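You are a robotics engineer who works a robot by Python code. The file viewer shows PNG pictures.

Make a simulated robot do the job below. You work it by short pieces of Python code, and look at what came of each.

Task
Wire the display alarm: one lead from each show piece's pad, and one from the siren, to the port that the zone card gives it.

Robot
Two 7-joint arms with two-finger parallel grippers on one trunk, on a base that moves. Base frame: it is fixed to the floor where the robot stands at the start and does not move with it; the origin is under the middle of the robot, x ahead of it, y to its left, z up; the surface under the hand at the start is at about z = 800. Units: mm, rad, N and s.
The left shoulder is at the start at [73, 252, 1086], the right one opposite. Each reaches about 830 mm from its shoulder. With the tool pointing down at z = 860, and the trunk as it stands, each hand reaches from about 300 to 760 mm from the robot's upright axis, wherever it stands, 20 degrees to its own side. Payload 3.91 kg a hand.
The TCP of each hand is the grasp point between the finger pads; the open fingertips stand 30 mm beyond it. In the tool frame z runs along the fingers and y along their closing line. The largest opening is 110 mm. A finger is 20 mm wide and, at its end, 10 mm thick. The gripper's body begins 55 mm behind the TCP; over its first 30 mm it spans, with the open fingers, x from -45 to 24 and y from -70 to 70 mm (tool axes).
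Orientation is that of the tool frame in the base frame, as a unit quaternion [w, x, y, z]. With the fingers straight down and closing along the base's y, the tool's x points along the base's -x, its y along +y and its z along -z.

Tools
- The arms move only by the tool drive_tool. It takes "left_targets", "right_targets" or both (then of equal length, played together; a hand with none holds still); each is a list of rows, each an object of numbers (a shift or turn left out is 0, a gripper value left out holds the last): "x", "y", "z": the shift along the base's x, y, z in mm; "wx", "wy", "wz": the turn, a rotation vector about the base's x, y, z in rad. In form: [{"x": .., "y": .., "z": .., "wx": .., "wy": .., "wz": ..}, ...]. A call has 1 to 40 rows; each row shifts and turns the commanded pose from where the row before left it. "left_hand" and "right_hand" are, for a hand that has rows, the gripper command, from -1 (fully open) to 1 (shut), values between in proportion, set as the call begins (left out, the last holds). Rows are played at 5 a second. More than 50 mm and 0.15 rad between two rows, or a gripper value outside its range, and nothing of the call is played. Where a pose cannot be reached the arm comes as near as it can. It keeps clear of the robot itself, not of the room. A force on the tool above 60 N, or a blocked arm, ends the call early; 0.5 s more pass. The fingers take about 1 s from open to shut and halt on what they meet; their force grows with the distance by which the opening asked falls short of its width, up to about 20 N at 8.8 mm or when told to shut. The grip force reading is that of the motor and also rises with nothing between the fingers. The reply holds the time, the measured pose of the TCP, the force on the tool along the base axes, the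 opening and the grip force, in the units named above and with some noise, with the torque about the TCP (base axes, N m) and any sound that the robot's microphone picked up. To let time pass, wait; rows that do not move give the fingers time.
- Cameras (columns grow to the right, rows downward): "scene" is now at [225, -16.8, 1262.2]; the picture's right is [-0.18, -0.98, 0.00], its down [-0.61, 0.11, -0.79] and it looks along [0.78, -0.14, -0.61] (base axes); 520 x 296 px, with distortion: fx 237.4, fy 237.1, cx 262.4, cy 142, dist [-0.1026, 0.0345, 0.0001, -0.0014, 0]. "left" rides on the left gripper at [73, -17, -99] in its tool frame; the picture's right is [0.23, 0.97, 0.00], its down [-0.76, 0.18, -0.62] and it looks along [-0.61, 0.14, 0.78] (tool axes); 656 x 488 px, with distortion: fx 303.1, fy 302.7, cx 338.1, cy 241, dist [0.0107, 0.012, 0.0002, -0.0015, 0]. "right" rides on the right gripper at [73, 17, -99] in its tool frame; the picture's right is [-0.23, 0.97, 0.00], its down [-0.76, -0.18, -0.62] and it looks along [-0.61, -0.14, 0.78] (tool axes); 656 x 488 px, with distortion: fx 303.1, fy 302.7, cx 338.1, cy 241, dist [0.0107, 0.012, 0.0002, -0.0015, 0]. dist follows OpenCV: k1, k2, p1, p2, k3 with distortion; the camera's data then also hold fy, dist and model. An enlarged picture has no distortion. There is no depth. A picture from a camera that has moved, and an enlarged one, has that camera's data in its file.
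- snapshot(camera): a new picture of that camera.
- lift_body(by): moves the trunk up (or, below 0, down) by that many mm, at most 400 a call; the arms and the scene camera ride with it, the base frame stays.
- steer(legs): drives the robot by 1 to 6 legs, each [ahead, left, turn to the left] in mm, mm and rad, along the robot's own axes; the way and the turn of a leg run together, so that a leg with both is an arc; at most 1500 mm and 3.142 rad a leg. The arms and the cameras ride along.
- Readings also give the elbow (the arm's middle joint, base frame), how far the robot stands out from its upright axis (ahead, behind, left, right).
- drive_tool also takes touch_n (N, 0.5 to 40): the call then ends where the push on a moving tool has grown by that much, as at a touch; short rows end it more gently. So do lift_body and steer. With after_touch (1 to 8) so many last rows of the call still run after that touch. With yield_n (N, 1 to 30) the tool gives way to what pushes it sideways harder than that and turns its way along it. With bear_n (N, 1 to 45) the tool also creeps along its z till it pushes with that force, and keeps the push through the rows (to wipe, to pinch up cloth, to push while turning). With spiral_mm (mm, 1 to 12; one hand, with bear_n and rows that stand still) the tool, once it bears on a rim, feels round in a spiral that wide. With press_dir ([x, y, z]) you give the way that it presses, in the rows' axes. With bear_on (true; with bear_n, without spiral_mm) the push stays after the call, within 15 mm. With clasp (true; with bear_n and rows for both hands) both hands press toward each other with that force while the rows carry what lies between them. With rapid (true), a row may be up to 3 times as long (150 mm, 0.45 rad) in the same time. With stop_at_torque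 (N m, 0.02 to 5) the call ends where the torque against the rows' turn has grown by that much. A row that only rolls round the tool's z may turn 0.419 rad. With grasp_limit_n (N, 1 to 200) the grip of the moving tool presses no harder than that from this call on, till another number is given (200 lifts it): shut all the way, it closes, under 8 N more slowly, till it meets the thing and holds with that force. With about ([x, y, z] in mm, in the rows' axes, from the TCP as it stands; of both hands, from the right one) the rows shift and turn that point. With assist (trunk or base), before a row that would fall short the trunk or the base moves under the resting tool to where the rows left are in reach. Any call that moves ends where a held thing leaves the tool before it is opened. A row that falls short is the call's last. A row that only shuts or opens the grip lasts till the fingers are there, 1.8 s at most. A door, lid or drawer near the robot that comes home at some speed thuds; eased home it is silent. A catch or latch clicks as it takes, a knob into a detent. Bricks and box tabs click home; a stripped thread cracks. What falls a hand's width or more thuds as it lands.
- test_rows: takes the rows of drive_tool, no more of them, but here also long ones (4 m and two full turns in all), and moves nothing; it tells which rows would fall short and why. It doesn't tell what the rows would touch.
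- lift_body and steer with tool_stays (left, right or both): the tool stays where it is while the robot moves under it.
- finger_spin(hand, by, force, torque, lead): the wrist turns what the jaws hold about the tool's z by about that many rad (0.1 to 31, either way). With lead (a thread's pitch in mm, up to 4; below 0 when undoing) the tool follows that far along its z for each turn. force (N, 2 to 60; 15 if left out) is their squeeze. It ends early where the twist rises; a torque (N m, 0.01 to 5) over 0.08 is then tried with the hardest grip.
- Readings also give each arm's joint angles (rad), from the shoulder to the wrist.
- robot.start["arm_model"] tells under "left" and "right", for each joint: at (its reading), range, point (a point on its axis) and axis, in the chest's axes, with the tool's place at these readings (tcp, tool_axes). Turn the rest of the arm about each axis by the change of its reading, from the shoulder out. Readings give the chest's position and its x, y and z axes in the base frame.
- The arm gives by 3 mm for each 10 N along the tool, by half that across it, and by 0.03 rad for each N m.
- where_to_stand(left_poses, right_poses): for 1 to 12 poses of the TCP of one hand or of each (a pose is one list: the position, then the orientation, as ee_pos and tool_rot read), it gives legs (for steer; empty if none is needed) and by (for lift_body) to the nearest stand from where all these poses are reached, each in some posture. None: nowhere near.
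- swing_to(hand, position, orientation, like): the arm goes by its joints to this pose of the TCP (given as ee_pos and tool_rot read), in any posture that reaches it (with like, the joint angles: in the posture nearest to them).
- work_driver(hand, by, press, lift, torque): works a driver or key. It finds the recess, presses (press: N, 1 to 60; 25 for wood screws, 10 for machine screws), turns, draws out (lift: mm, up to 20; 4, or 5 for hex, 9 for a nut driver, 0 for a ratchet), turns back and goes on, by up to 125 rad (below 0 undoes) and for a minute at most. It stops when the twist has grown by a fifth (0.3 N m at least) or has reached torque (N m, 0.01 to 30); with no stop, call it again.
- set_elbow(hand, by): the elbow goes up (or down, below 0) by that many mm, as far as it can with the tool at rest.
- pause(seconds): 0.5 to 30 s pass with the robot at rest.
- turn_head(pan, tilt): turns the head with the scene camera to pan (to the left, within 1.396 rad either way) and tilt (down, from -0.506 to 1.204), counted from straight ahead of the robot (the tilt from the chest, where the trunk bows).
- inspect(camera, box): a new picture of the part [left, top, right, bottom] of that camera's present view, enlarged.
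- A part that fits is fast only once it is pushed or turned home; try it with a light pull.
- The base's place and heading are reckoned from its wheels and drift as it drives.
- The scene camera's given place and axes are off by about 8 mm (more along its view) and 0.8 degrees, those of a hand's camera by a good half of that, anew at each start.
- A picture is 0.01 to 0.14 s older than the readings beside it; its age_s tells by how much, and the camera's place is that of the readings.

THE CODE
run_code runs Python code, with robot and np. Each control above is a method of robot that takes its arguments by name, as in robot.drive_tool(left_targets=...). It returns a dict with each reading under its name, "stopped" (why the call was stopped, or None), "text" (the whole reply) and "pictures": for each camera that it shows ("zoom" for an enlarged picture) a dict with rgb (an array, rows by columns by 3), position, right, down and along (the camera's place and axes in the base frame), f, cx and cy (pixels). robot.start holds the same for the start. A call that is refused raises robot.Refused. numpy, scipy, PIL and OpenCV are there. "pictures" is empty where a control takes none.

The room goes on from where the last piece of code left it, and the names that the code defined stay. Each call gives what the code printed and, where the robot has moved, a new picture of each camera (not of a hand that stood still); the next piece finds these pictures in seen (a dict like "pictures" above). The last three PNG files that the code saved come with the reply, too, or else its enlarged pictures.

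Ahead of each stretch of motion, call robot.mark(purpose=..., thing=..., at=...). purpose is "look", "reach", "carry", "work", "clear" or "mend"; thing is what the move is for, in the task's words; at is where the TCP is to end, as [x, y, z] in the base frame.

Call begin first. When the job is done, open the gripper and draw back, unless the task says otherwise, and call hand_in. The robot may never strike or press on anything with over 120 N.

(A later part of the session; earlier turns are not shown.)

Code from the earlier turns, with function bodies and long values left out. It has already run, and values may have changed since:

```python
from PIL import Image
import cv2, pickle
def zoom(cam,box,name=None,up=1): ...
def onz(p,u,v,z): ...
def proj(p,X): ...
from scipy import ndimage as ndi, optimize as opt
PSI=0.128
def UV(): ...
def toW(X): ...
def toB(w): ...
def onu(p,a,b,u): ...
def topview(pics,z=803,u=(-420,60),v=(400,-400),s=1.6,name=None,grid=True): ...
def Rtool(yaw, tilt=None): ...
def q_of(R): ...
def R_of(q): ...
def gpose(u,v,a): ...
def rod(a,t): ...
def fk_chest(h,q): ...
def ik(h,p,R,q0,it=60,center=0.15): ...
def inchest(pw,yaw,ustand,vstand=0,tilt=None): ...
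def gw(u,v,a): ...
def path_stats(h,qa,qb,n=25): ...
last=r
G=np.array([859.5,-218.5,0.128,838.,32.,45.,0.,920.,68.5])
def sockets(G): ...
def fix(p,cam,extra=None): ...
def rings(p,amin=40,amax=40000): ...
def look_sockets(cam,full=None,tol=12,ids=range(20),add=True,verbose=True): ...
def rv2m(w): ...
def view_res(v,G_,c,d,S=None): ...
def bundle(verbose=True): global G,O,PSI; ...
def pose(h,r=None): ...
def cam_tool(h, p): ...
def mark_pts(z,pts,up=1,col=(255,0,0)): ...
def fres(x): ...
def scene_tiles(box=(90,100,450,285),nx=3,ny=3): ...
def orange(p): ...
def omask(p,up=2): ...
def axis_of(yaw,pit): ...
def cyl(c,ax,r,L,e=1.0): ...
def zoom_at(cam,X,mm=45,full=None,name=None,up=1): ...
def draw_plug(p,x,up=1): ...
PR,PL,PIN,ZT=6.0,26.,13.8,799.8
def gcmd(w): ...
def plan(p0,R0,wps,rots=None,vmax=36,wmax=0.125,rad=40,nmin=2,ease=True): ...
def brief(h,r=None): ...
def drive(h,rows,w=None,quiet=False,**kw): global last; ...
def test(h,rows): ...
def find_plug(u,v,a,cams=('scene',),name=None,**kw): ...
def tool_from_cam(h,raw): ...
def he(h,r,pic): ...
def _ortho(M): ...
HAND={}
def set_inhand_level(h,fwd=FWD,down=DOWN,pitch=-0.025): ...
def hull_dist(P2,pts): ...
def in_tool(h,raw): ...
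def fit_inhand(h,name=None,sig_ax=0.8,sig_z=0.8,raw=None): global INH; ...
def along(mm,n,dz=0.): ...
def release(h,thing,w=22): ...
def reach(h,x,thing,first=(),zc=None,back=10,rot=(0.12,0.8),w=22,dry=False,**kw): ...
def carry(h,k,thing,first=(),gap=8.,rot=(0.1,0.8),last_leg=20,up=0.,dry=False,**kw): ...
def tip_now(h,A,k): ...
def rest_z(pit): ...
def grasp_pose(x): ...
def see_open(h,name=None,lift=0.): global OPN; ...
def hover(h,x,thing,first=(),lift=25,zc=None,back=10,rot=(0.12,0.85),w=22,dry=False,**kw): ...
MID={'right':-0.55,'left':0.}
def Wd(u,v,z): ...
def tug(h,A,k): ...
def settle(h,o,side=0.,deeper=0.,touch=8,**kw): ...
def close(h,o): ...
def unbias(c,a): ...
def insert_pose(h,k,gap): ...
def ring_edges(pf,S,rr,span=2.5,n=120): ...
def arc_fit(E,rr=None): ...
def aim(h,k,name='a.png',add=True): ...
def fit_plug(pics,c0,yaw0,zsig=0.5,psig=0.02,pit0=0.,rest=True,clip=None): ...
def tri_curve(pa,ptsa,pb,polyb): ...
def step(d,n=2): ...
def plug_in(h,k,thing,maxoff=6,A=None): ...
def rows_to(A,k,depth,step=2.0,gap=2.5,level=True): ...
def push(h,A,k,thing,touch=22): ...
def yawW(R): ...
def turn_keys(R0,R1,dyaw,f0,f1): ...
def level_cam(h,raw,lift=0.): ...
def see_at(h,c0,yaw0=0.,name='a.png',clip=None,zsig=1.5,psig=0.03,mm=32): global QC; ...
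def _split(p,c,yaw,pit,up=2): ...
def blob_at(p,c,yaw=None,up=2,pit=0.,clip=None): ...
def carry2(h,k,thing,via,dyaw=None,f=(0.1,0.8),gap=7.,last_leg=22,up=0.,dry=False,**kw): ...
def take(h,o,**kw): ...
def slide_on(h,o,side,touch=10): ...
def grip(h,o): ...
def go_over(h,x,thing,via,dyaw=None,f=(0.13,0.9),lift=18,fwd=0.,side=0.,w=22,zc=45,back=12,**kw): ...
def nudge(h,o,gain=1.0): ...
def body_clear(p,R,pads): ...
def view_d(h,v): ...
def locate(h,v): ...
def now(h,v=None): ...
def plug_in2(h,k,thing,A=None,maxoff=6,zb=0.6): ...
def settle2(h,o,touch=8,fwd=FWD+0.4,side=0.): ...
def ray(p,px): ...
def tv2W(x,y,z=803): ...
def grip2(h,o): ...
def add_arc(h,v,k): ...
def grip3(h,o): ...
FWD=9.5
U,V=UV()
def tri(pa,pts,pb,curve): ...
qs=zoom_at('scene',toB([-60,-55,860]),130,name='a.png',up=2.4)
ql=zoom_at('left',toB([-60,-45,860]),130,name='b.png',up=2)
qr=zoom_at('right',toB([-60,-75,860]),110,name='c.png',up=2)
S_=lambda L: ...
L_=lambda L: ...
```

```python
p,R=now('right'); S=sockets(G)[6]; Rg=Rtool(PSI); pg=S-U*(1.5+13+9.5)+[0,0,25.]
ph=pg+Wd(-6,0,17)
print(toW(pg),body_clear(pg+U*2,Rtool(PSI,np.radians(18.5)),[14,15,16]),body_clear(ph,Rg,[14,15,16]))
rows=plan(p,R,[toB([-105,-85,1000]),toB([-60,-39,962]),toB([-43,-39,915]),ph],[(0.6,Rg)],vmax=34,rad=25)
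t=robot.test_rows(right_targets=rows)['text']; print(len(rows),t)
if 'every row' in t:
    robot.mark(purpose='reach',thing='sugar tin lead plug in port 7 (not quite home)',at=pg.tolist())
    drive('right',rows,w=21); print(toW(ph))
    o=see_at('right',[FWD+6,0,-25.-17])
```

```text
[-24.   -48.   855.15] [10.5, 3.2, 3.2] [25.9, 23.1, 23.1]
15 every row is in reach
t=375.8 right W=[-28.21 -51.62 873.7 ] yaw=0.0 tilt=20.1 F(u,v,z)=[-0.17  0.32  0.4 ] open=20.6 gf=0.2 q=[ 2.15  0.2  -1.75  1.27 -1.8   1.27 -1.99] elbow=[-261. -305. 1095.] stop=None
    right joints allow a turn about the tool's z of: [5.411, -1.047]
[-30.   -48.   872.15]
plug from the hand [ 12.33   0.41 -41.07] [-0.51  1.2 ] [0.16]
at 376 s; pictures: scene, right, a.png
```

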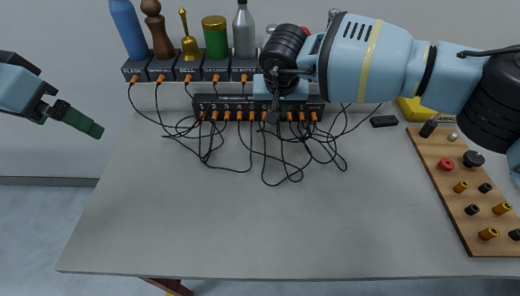

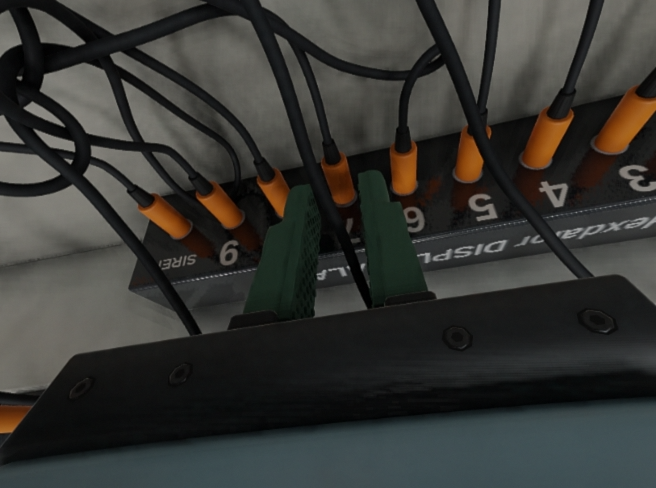

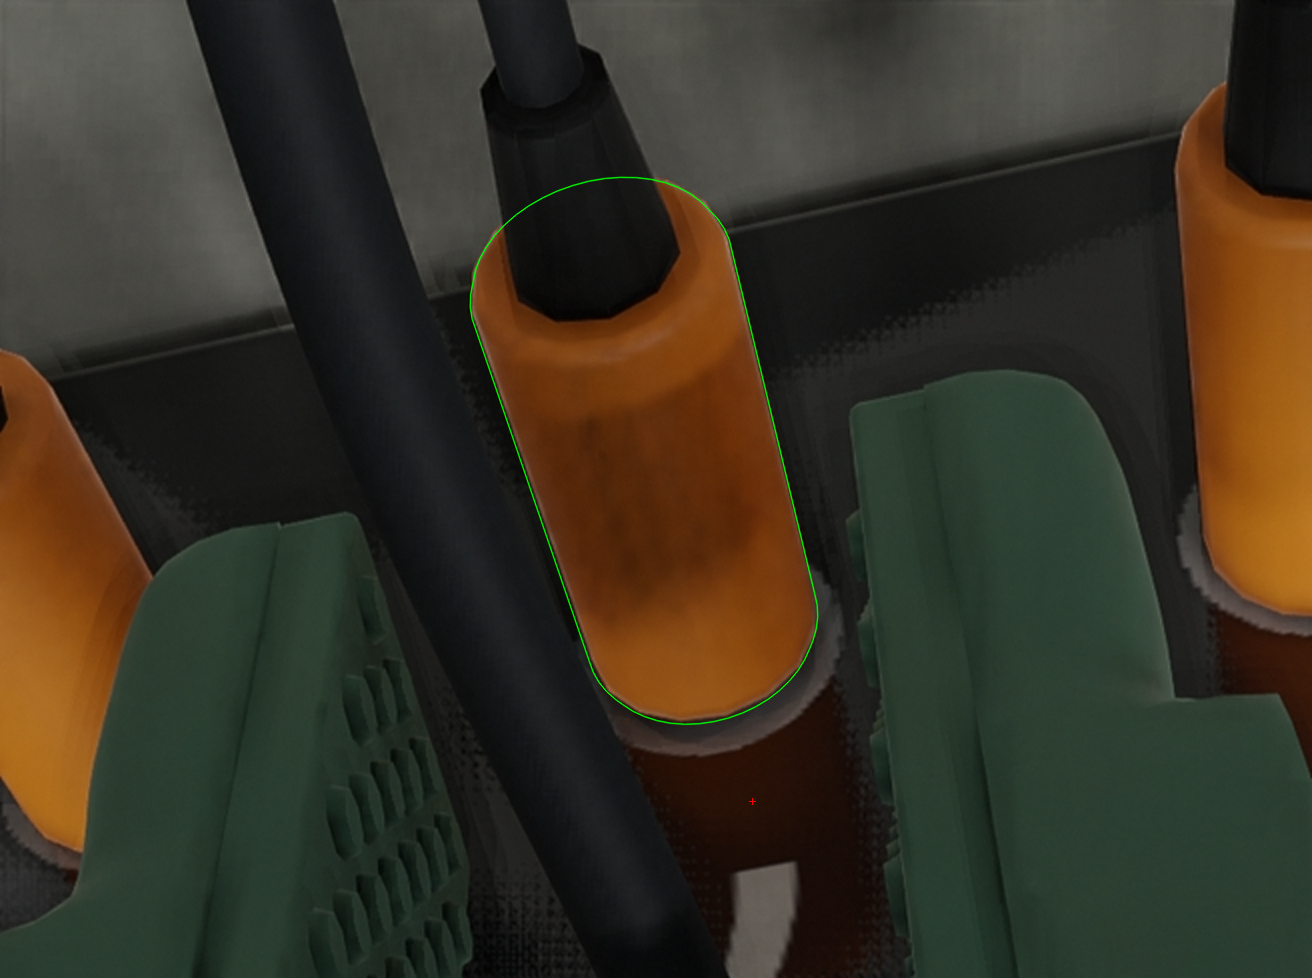

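```python
p,R=now('right'); Lf=R@Rtool(0.).T; print(toW(p), toW(p+Lf@o[0]))
d=Lf@(o[0]-np.array([10.0,MID['right']+0.3,-25.2]))
rows=plan(p,R,[p+d-np.array([0,0,d[2]*0.5]),p+d],None,vmax=10,rad=6)
drive('right',rows,touch_n=5)
o=see_at('right',[10,-0.5,-25.2],psig=0.04)
```

```text
[-29.3  -47.86 871.95] [-16.87 -47.48 830.91]
t=376.9 right W=[-24.03 -48.36 857.7 ] yaw=0.1 tilt=20.2 F(u,v,z)=[ 1.19 -0.13  0.6 ] open=20.6 gf=0.2 q=[ 2.12  0.18 -1.76  1.24 -1.82  1.25 -1.99] elbow=[-262. -300. 1086.] stop=None
    right joints allow a turn about the tool's z of: [5.411, -1.047]
plug from the hand [  8.58  -1.32 -25.2 ] [-0.67  0.31] [0.19]
at 377 s; pictures: scene, right, a.png
```

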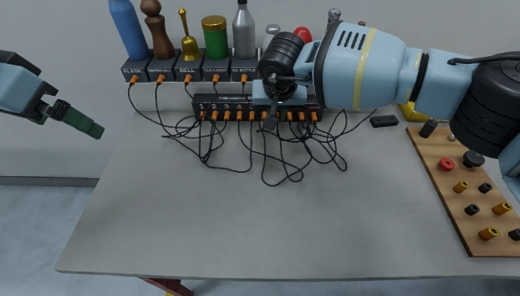

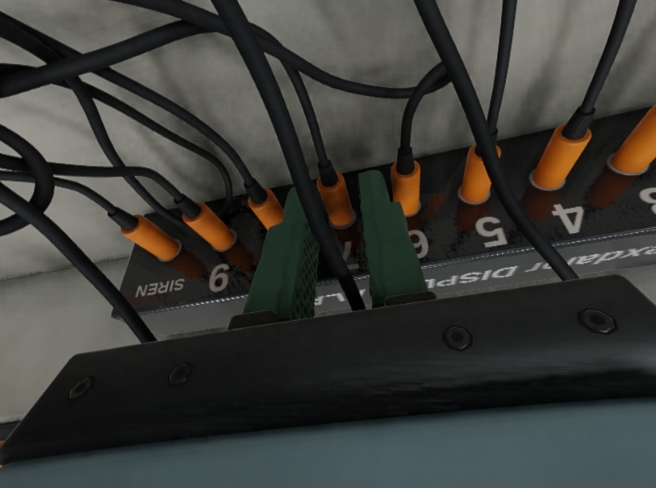

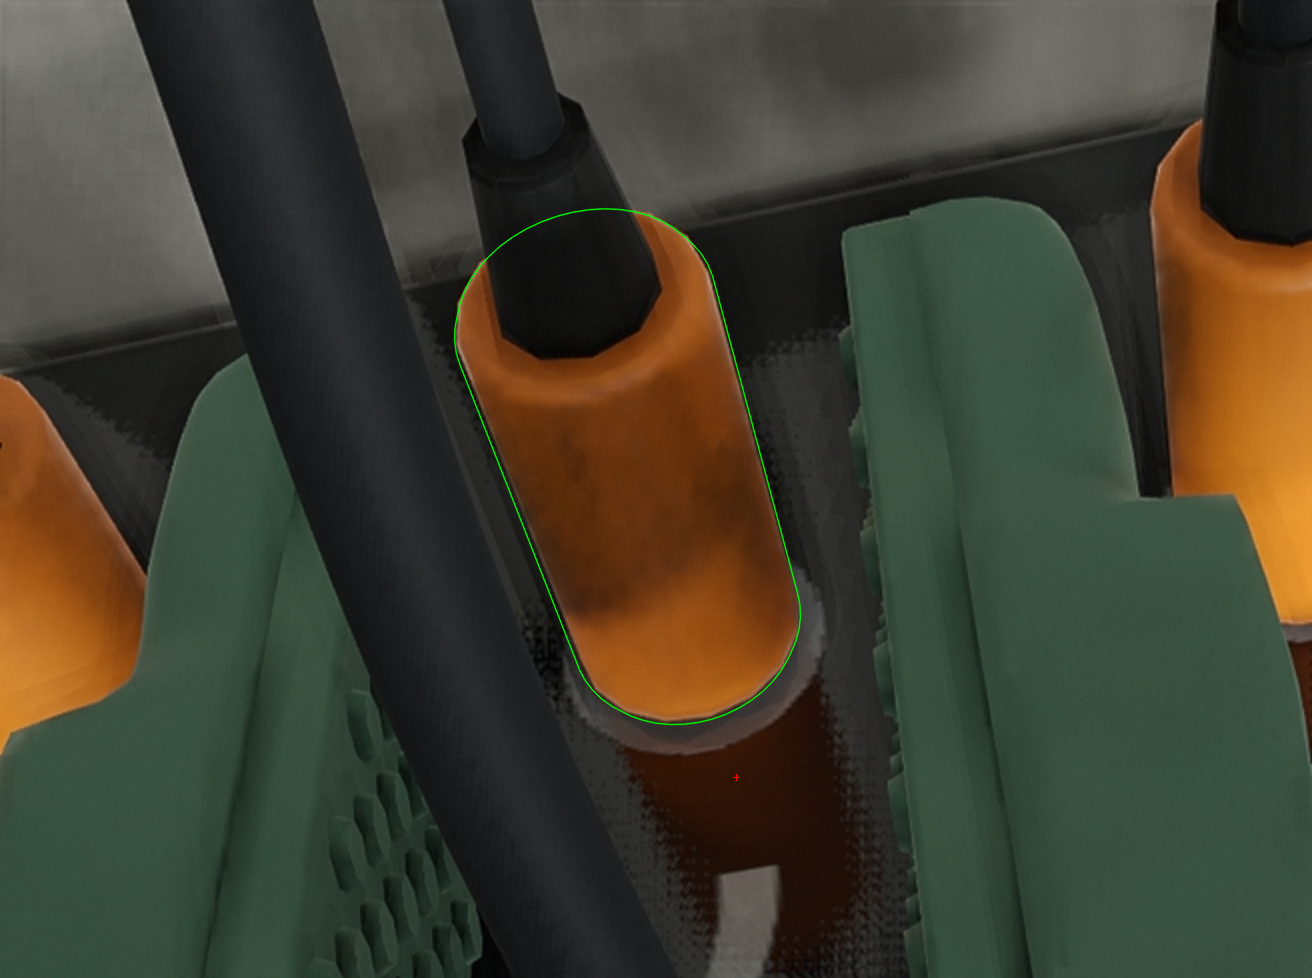

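```python
robot.mark(purpose='work',thing='press the sugar tin lead plug home in port 7',at=insert_pose('right',6,-PIN)[0].tolist())
drive('right',step(Wd(0,-0.7,0),1),w=0)
F=max(-np.array(last['right_ft_force'])@U,0)
r=drive('right',along(8.0-0.35*F,3),touch_n=20-F)
zoom_at('right',sockets(G)[6],35,name='a.png',up=1.6)
print(r['text'].split('\n')[-3:])
```

```text
t=377.4 right W=[-24.47 -49.62 858.  ] yaw=0.1 tilt=20.2 F(u,v,z)=[-0.2   0.02 -0.7 ] open=11.0 gf=19.9 q=[ 2.12  0.18 -1.76  1.25 -1.82  1.25 -1.99] elbow=[-260. -305. 1085.] stop=None
    right joints allow a turn about the tool's z of: [5.411, -1.047]
t=378.3 right W=[-24.17 -49.65 857.7 ] yaw=0.1 tilt=19.3 F(u,v,z)=[-11.56  -1.75   0.7 ] open=11.0 gf=20.1 q=[ 2.12  0.17 -1.75  1.22 -1.8   1.25 -2.02] elbow=[-262. -296. 1084.] stop=None
    right joints allow a turn about the tool's z of: [5.411, -0.873]
['chest position: [250.8, -303.5, 1097.1]', 'chest axes: [[0.8531, 0.1103, -0.5099], [-0.1282, 0.9918, 0.0001], [0.5057, 0.0653, 0.8602]]', 'head pan, tilt: [0.0, 0.852]']
at 378 s; pictures: scene, right, a.png
```

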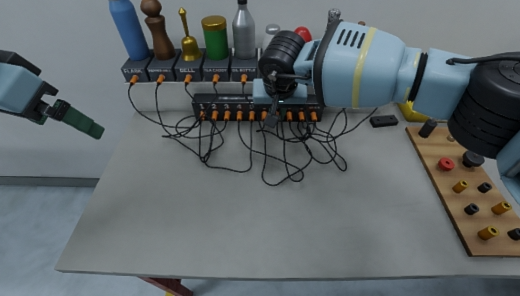

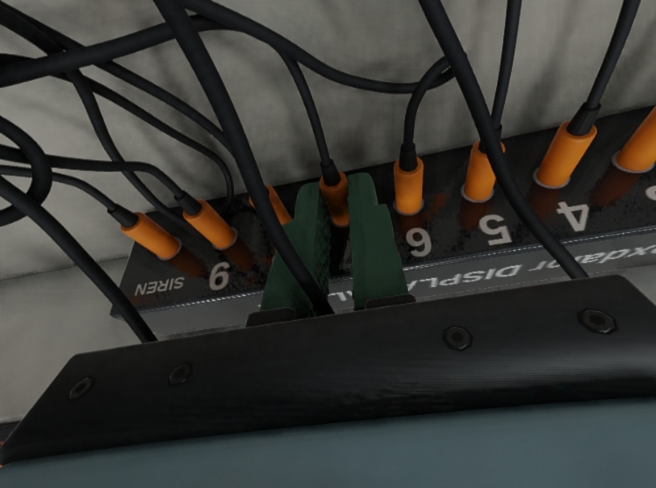

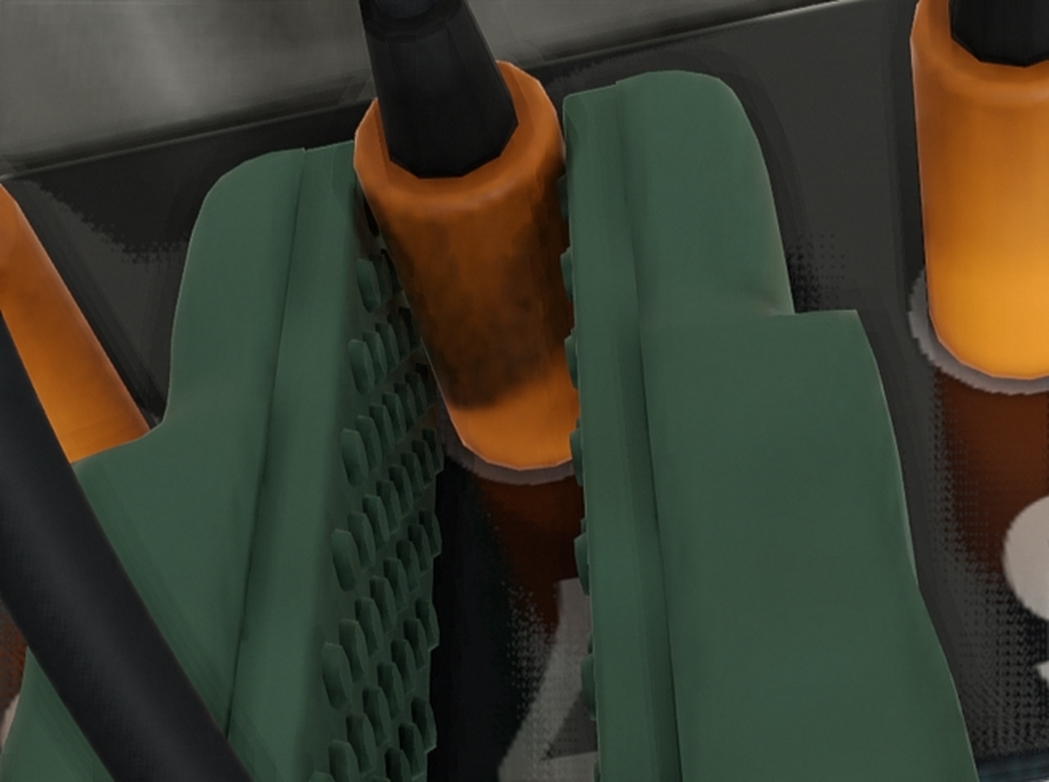

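```python
r=drive('right',along(3.2,2),touch_n=10)
q=zoom_at('right',sockets(G)[6],35,name='a.png',up=1.6)
F=max(-np.array(last['right_ft_force'])@U,0)
drive('right',along(-(F+4.0)*0.5,2)+[dict(x=0.)]*2); print('pull',np.array(last['right_mean force'])@U)
q=zoom_at('right',sockets(G)[6],35,name='b.png',up=1.6)
```

```text
t=378.9 right W=[-23.96 -49.57 857.9 ] yaw=0.2 tilt=18.9 F(u,v,z)=[-20.16  -2.22   2.1 ] open=11.0 gf=20.1 q=[ 2.12  0.17 -1.75  1.2  -1.79  1.26 -2.03] elbow=[-258. -295. 1085.] stop=None
    right joints allow a turn about the tool's z of: [5.411, -0.873]
t=379.8 right W=[-22.99 -48.97 857.3 ] yaw=0.1 tilt=20.3 F(u,v,z)=[ 5.33  0.93 -0.3 ] open=11.0 gf=19.7 q=[ 2.12  0.19 -1.76  1.25 -1.83  1.24 -1.99] elbow=[-263. -299. 1086.] stop=None
    right joints allow a turn about the tool's z of: [5.411, -1.047]
pull 4.618989605812775
at 380 s; pictures: scene, a.png, b.png
```

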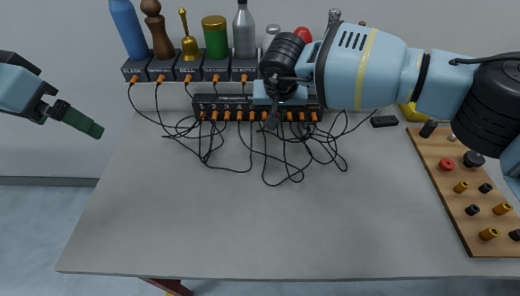

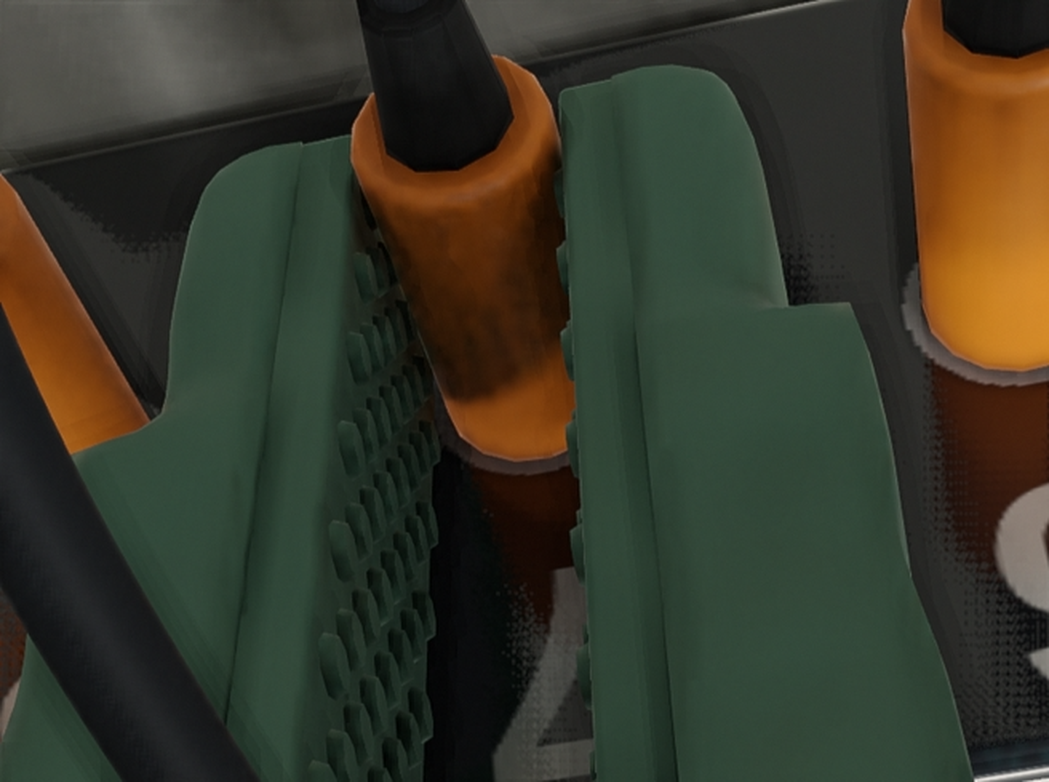

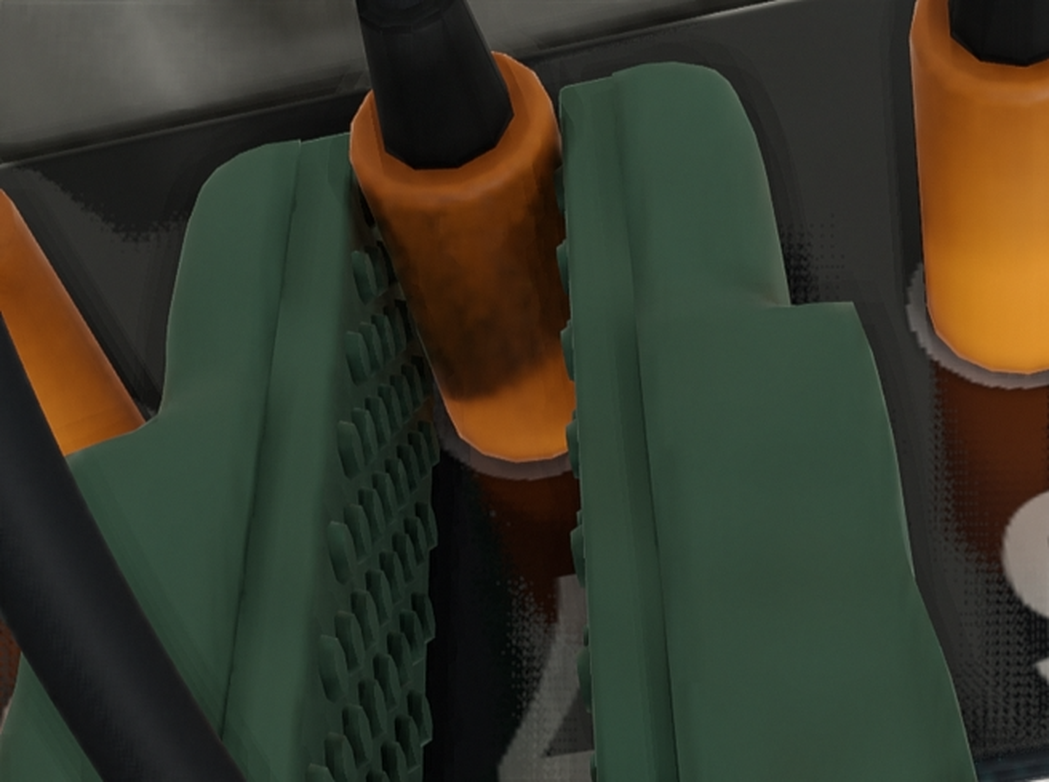

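```python
def margin(cam,k,name=None):
    S=sockets(G)[k]; q=zoom_at(cam,S,16); im=ndi.gaussian_filter(np.asarray(q['rgb']).astype(float),(0.8,0.8,0))
    t=np.arange(0,13,0.02); out=[]
    for dv in (-0.8,0,0.8):
        px=proj(q,S+V*dv+np.outer(t,[0,0,1.])); c=np.stack([ndi.map_coordinates(im[...,j],[px[:,1],px[:,0]],order=1,mode='nearest') for j in range(3)],1)
        i=np.argmax(-np.gradient(c[:,0]-c[:,2])); j=i+12+np.argmax(-np.gradient(c[:,2])[i+12:i+170]); out.append(t[j]-t[i])
    return round(float(np.median(out)),2)
print('ring margins (port 7, 6, 5):',margin('right',6),margin('right',5),margin('right',4))
```

```text
ring margins (port 7, 6, 5): 1.44 1.14 1.2
at 380 s; pictures: 2183_zoom.png, 2185_zoom.png, 2187_zoom.png
```

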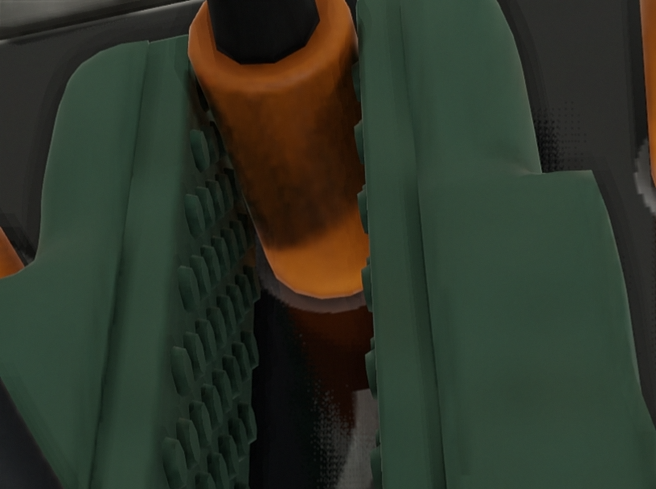

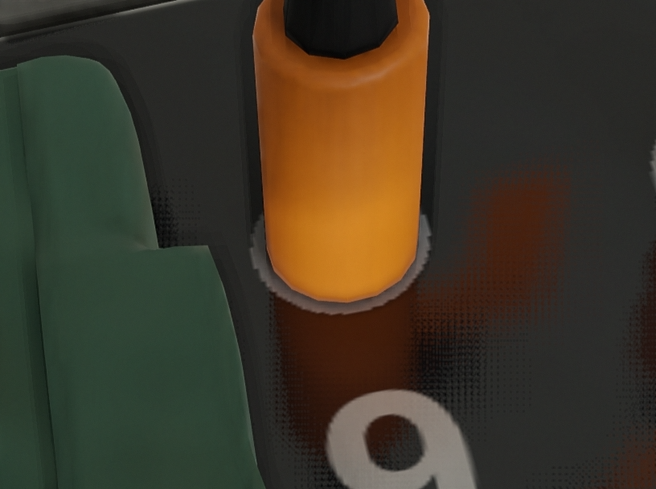

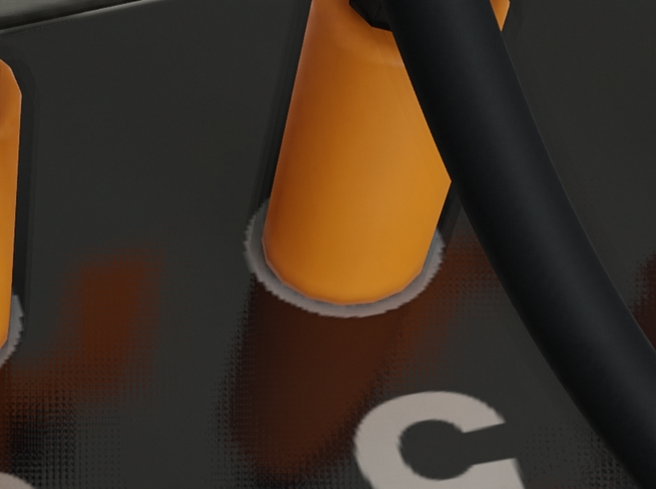

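```python
drive('right',along(8.0,2)+[dict(x=0.)]+along(-5.2,1))
print('margin',margin('right',6))
p,R=pose('right'); park=toB([-200,-270,1015]); Rp=Rtool(np.radians(15)+PSI)
robot.mark(purpose='clear',thing='sugar tin lead plug',at=park.tolist())
drive('right',[dict(x=0.)],w=20,quiet=True)
p,R=pose('right')
rows=plan(p,R,[p+Wd(-15,4,36),toB([-64,-44,965]),toB([-115,-100,1010]),park],[(0.35,R),(0.95,Rp)],vmax=34,rad=25)
t=robot.test_rows(right_targets=rows)['text']; print(len(rows),t)
z=p[2]+np.cumsum([r_['z'] for r_ in rows]); n=int(np.argmax(z>975))+1
if 'every row' in t:
    drive('right',rows[:n]); 
    if not last['stopped']: drive('right',rows[n:],right_hand=-1)
zoom('scene',[150,85,370,200],'c.png',2.6);
```

```text
t=380.9 right W=[-22.89 -48.99 857.5 ] yaw=0.3 tilt=20.1 F(u,v,z)=[1.49 2.55 0.3 ] open=11.0 gf=19.9 q=[ 2.12  0.19 -1.76  1.24 -1.82  1.25 -2.  ] elbow=[-263. -299. 1086.] stop=None
    right joints allow a turn about the tool's z of: [5.411, -1.047]
margin 1.38
15 every row is in reach
t=383.3 right W=[-78.15 -61.25 976.1 ] yaw=0.3 tilt=20.1 F(u,v,z)=[ 0.07 -1.21  0.3 ] open=20.2 gf=0.2 q=[ 2.32  0.3  -1.65  1.53 -1.7   1.45 -1.89] elbow=[-275. -344. 1151.] stop=None
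    right joints allow a turn about the tool's z of: [4.887, -1.047]
t=385.7 right W=[-200.24 -268.81 1016.1 ] yaw=15.0 tilt=20.2 F(u,v,z)=[0.21 0.08 0.9 ] open=110.1 gf=0.0 q=[ 2.42  1.08 -1.56  2.19 -1.55  1.49 -2.26] elbow=[-415. -554. 1144.] stop=None
    right joints allow a turn about the tool's z of: [5.236, -0.698]
at 386 s; pictures: scene, right, c.png
```

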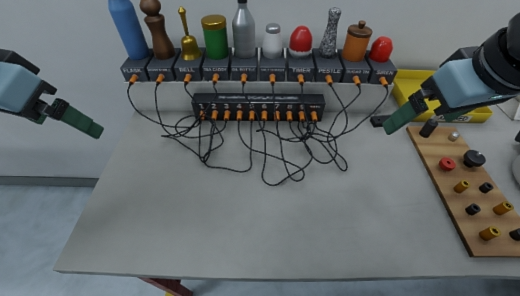

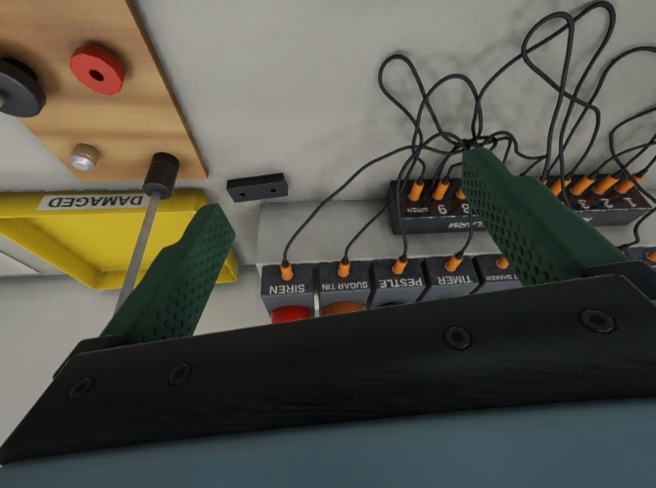

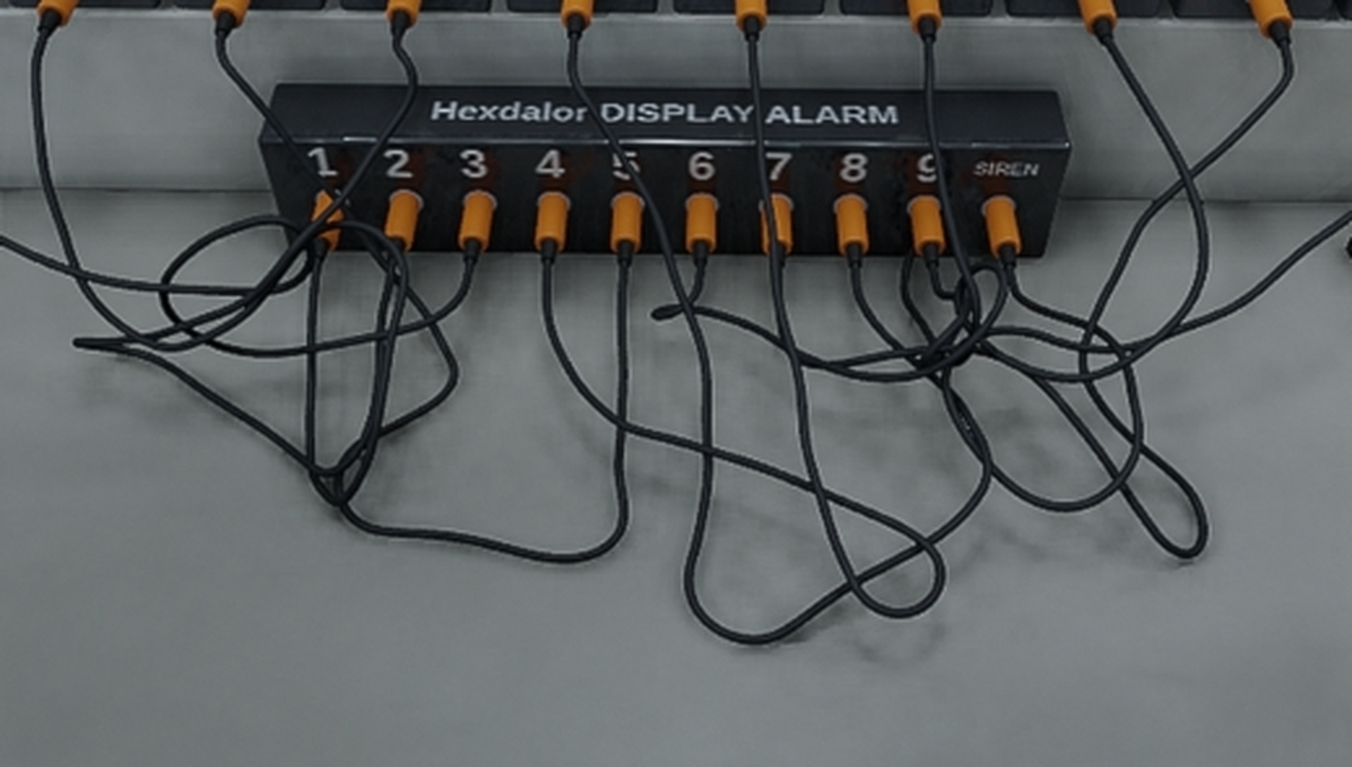

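```python
full=robot.snapshot(camera='scene')['pictures']['scene']; tiles=[]
for k in range(20):
    S=sockets(G)[k]; q=zoom_at('scene',S-U*13,20,full=full); c=proj(q,S-U*13)[0]; sc=q['f']/((S-q['position'])@q['along']); hw=int(21*sc)
    im=np.pad(np.asarray(q['rgb']).astype(np.uint8),((200,200),(200,200),(0,0)))
    x0,y0=int(c[0])-hw+200,int(c[1])-hw+200; t=cv2.resize(im[y0:y0+2*hw,x0:x0+2*hw],(260,260),interpolation=cv2.INTER_CUBIC)
    t=np.clip(t*1.3,0,255).astype(np.uint8); f=260/(2*hw)
    cv2.polylines(t,[cv2.convexHull(((proj(q,cyl(S-U*13,U,PR,PL,1.3))+200-[x0,y0])*f).astype(np.int32))],True,(0,255,0),1,cv2.LINE_AA)
    cv2.putText(t,str(k),(4,16),0,0.55,(255,255,0),1); tiles.append(t)
Image.fromarray(np.vstack([np.hstack(tiles[i:i+5]) for i in range(0,20,5)])).save('a.png')
old=[k for k in ['z','scene0','zA','zB','zC','sc1','zt'] if k in globals() and isinstance(globals()[k],dict)]
ims=[cv2.resize(np.asarray(globals()[k]['rgb']).astype(np.uint8),(640,364)) for k in old]
if len(ims)%2: ims.append(np.zeros_like(ims[0]))
Image.fromarray(np.vstack([np.hstack(ims[i:i+2]) for i in range(0,len(ims),2)])).save('b.png'); print(old)
```

```text
['scene0', 'zA', 'zB', 'zC', 'sc1', 'zt']
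at 386 s; pictures: a.png, b.png
```

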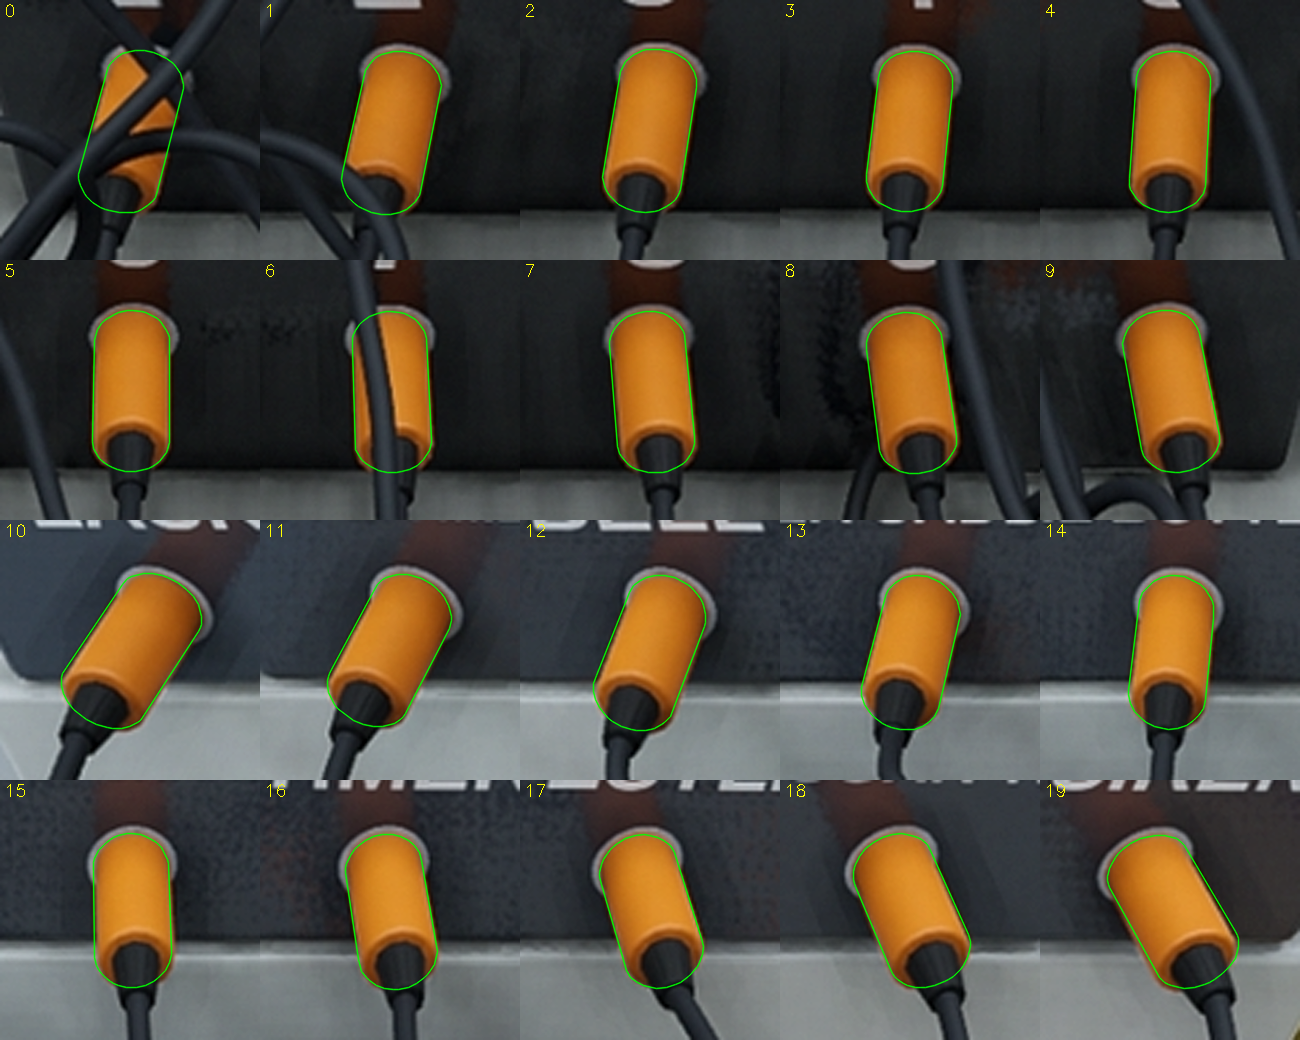

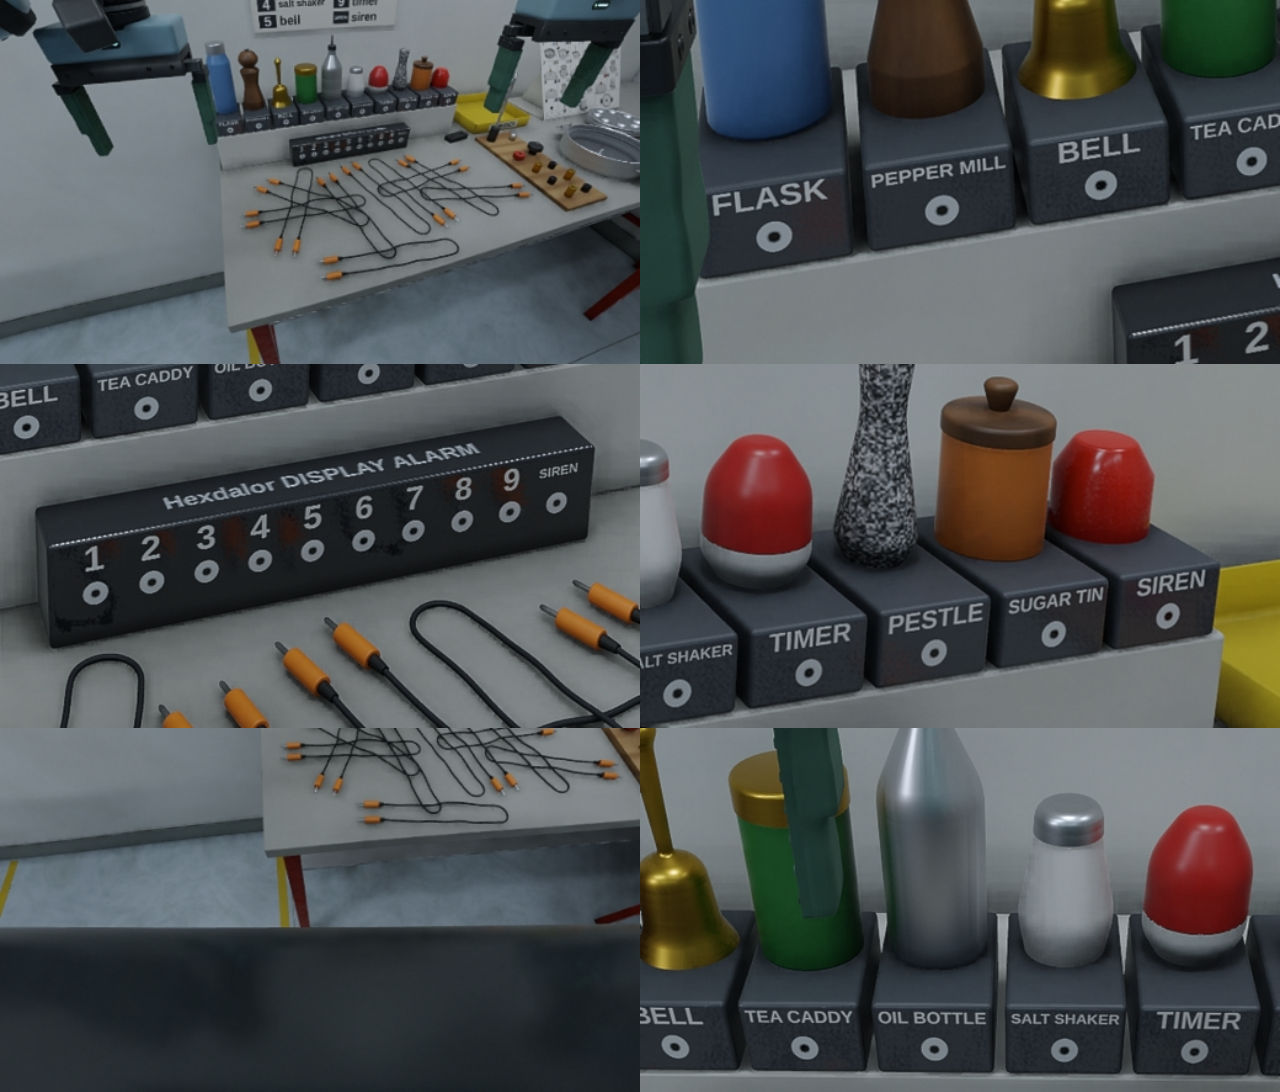

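Request:
hand_in()

```text
Handed in.
```

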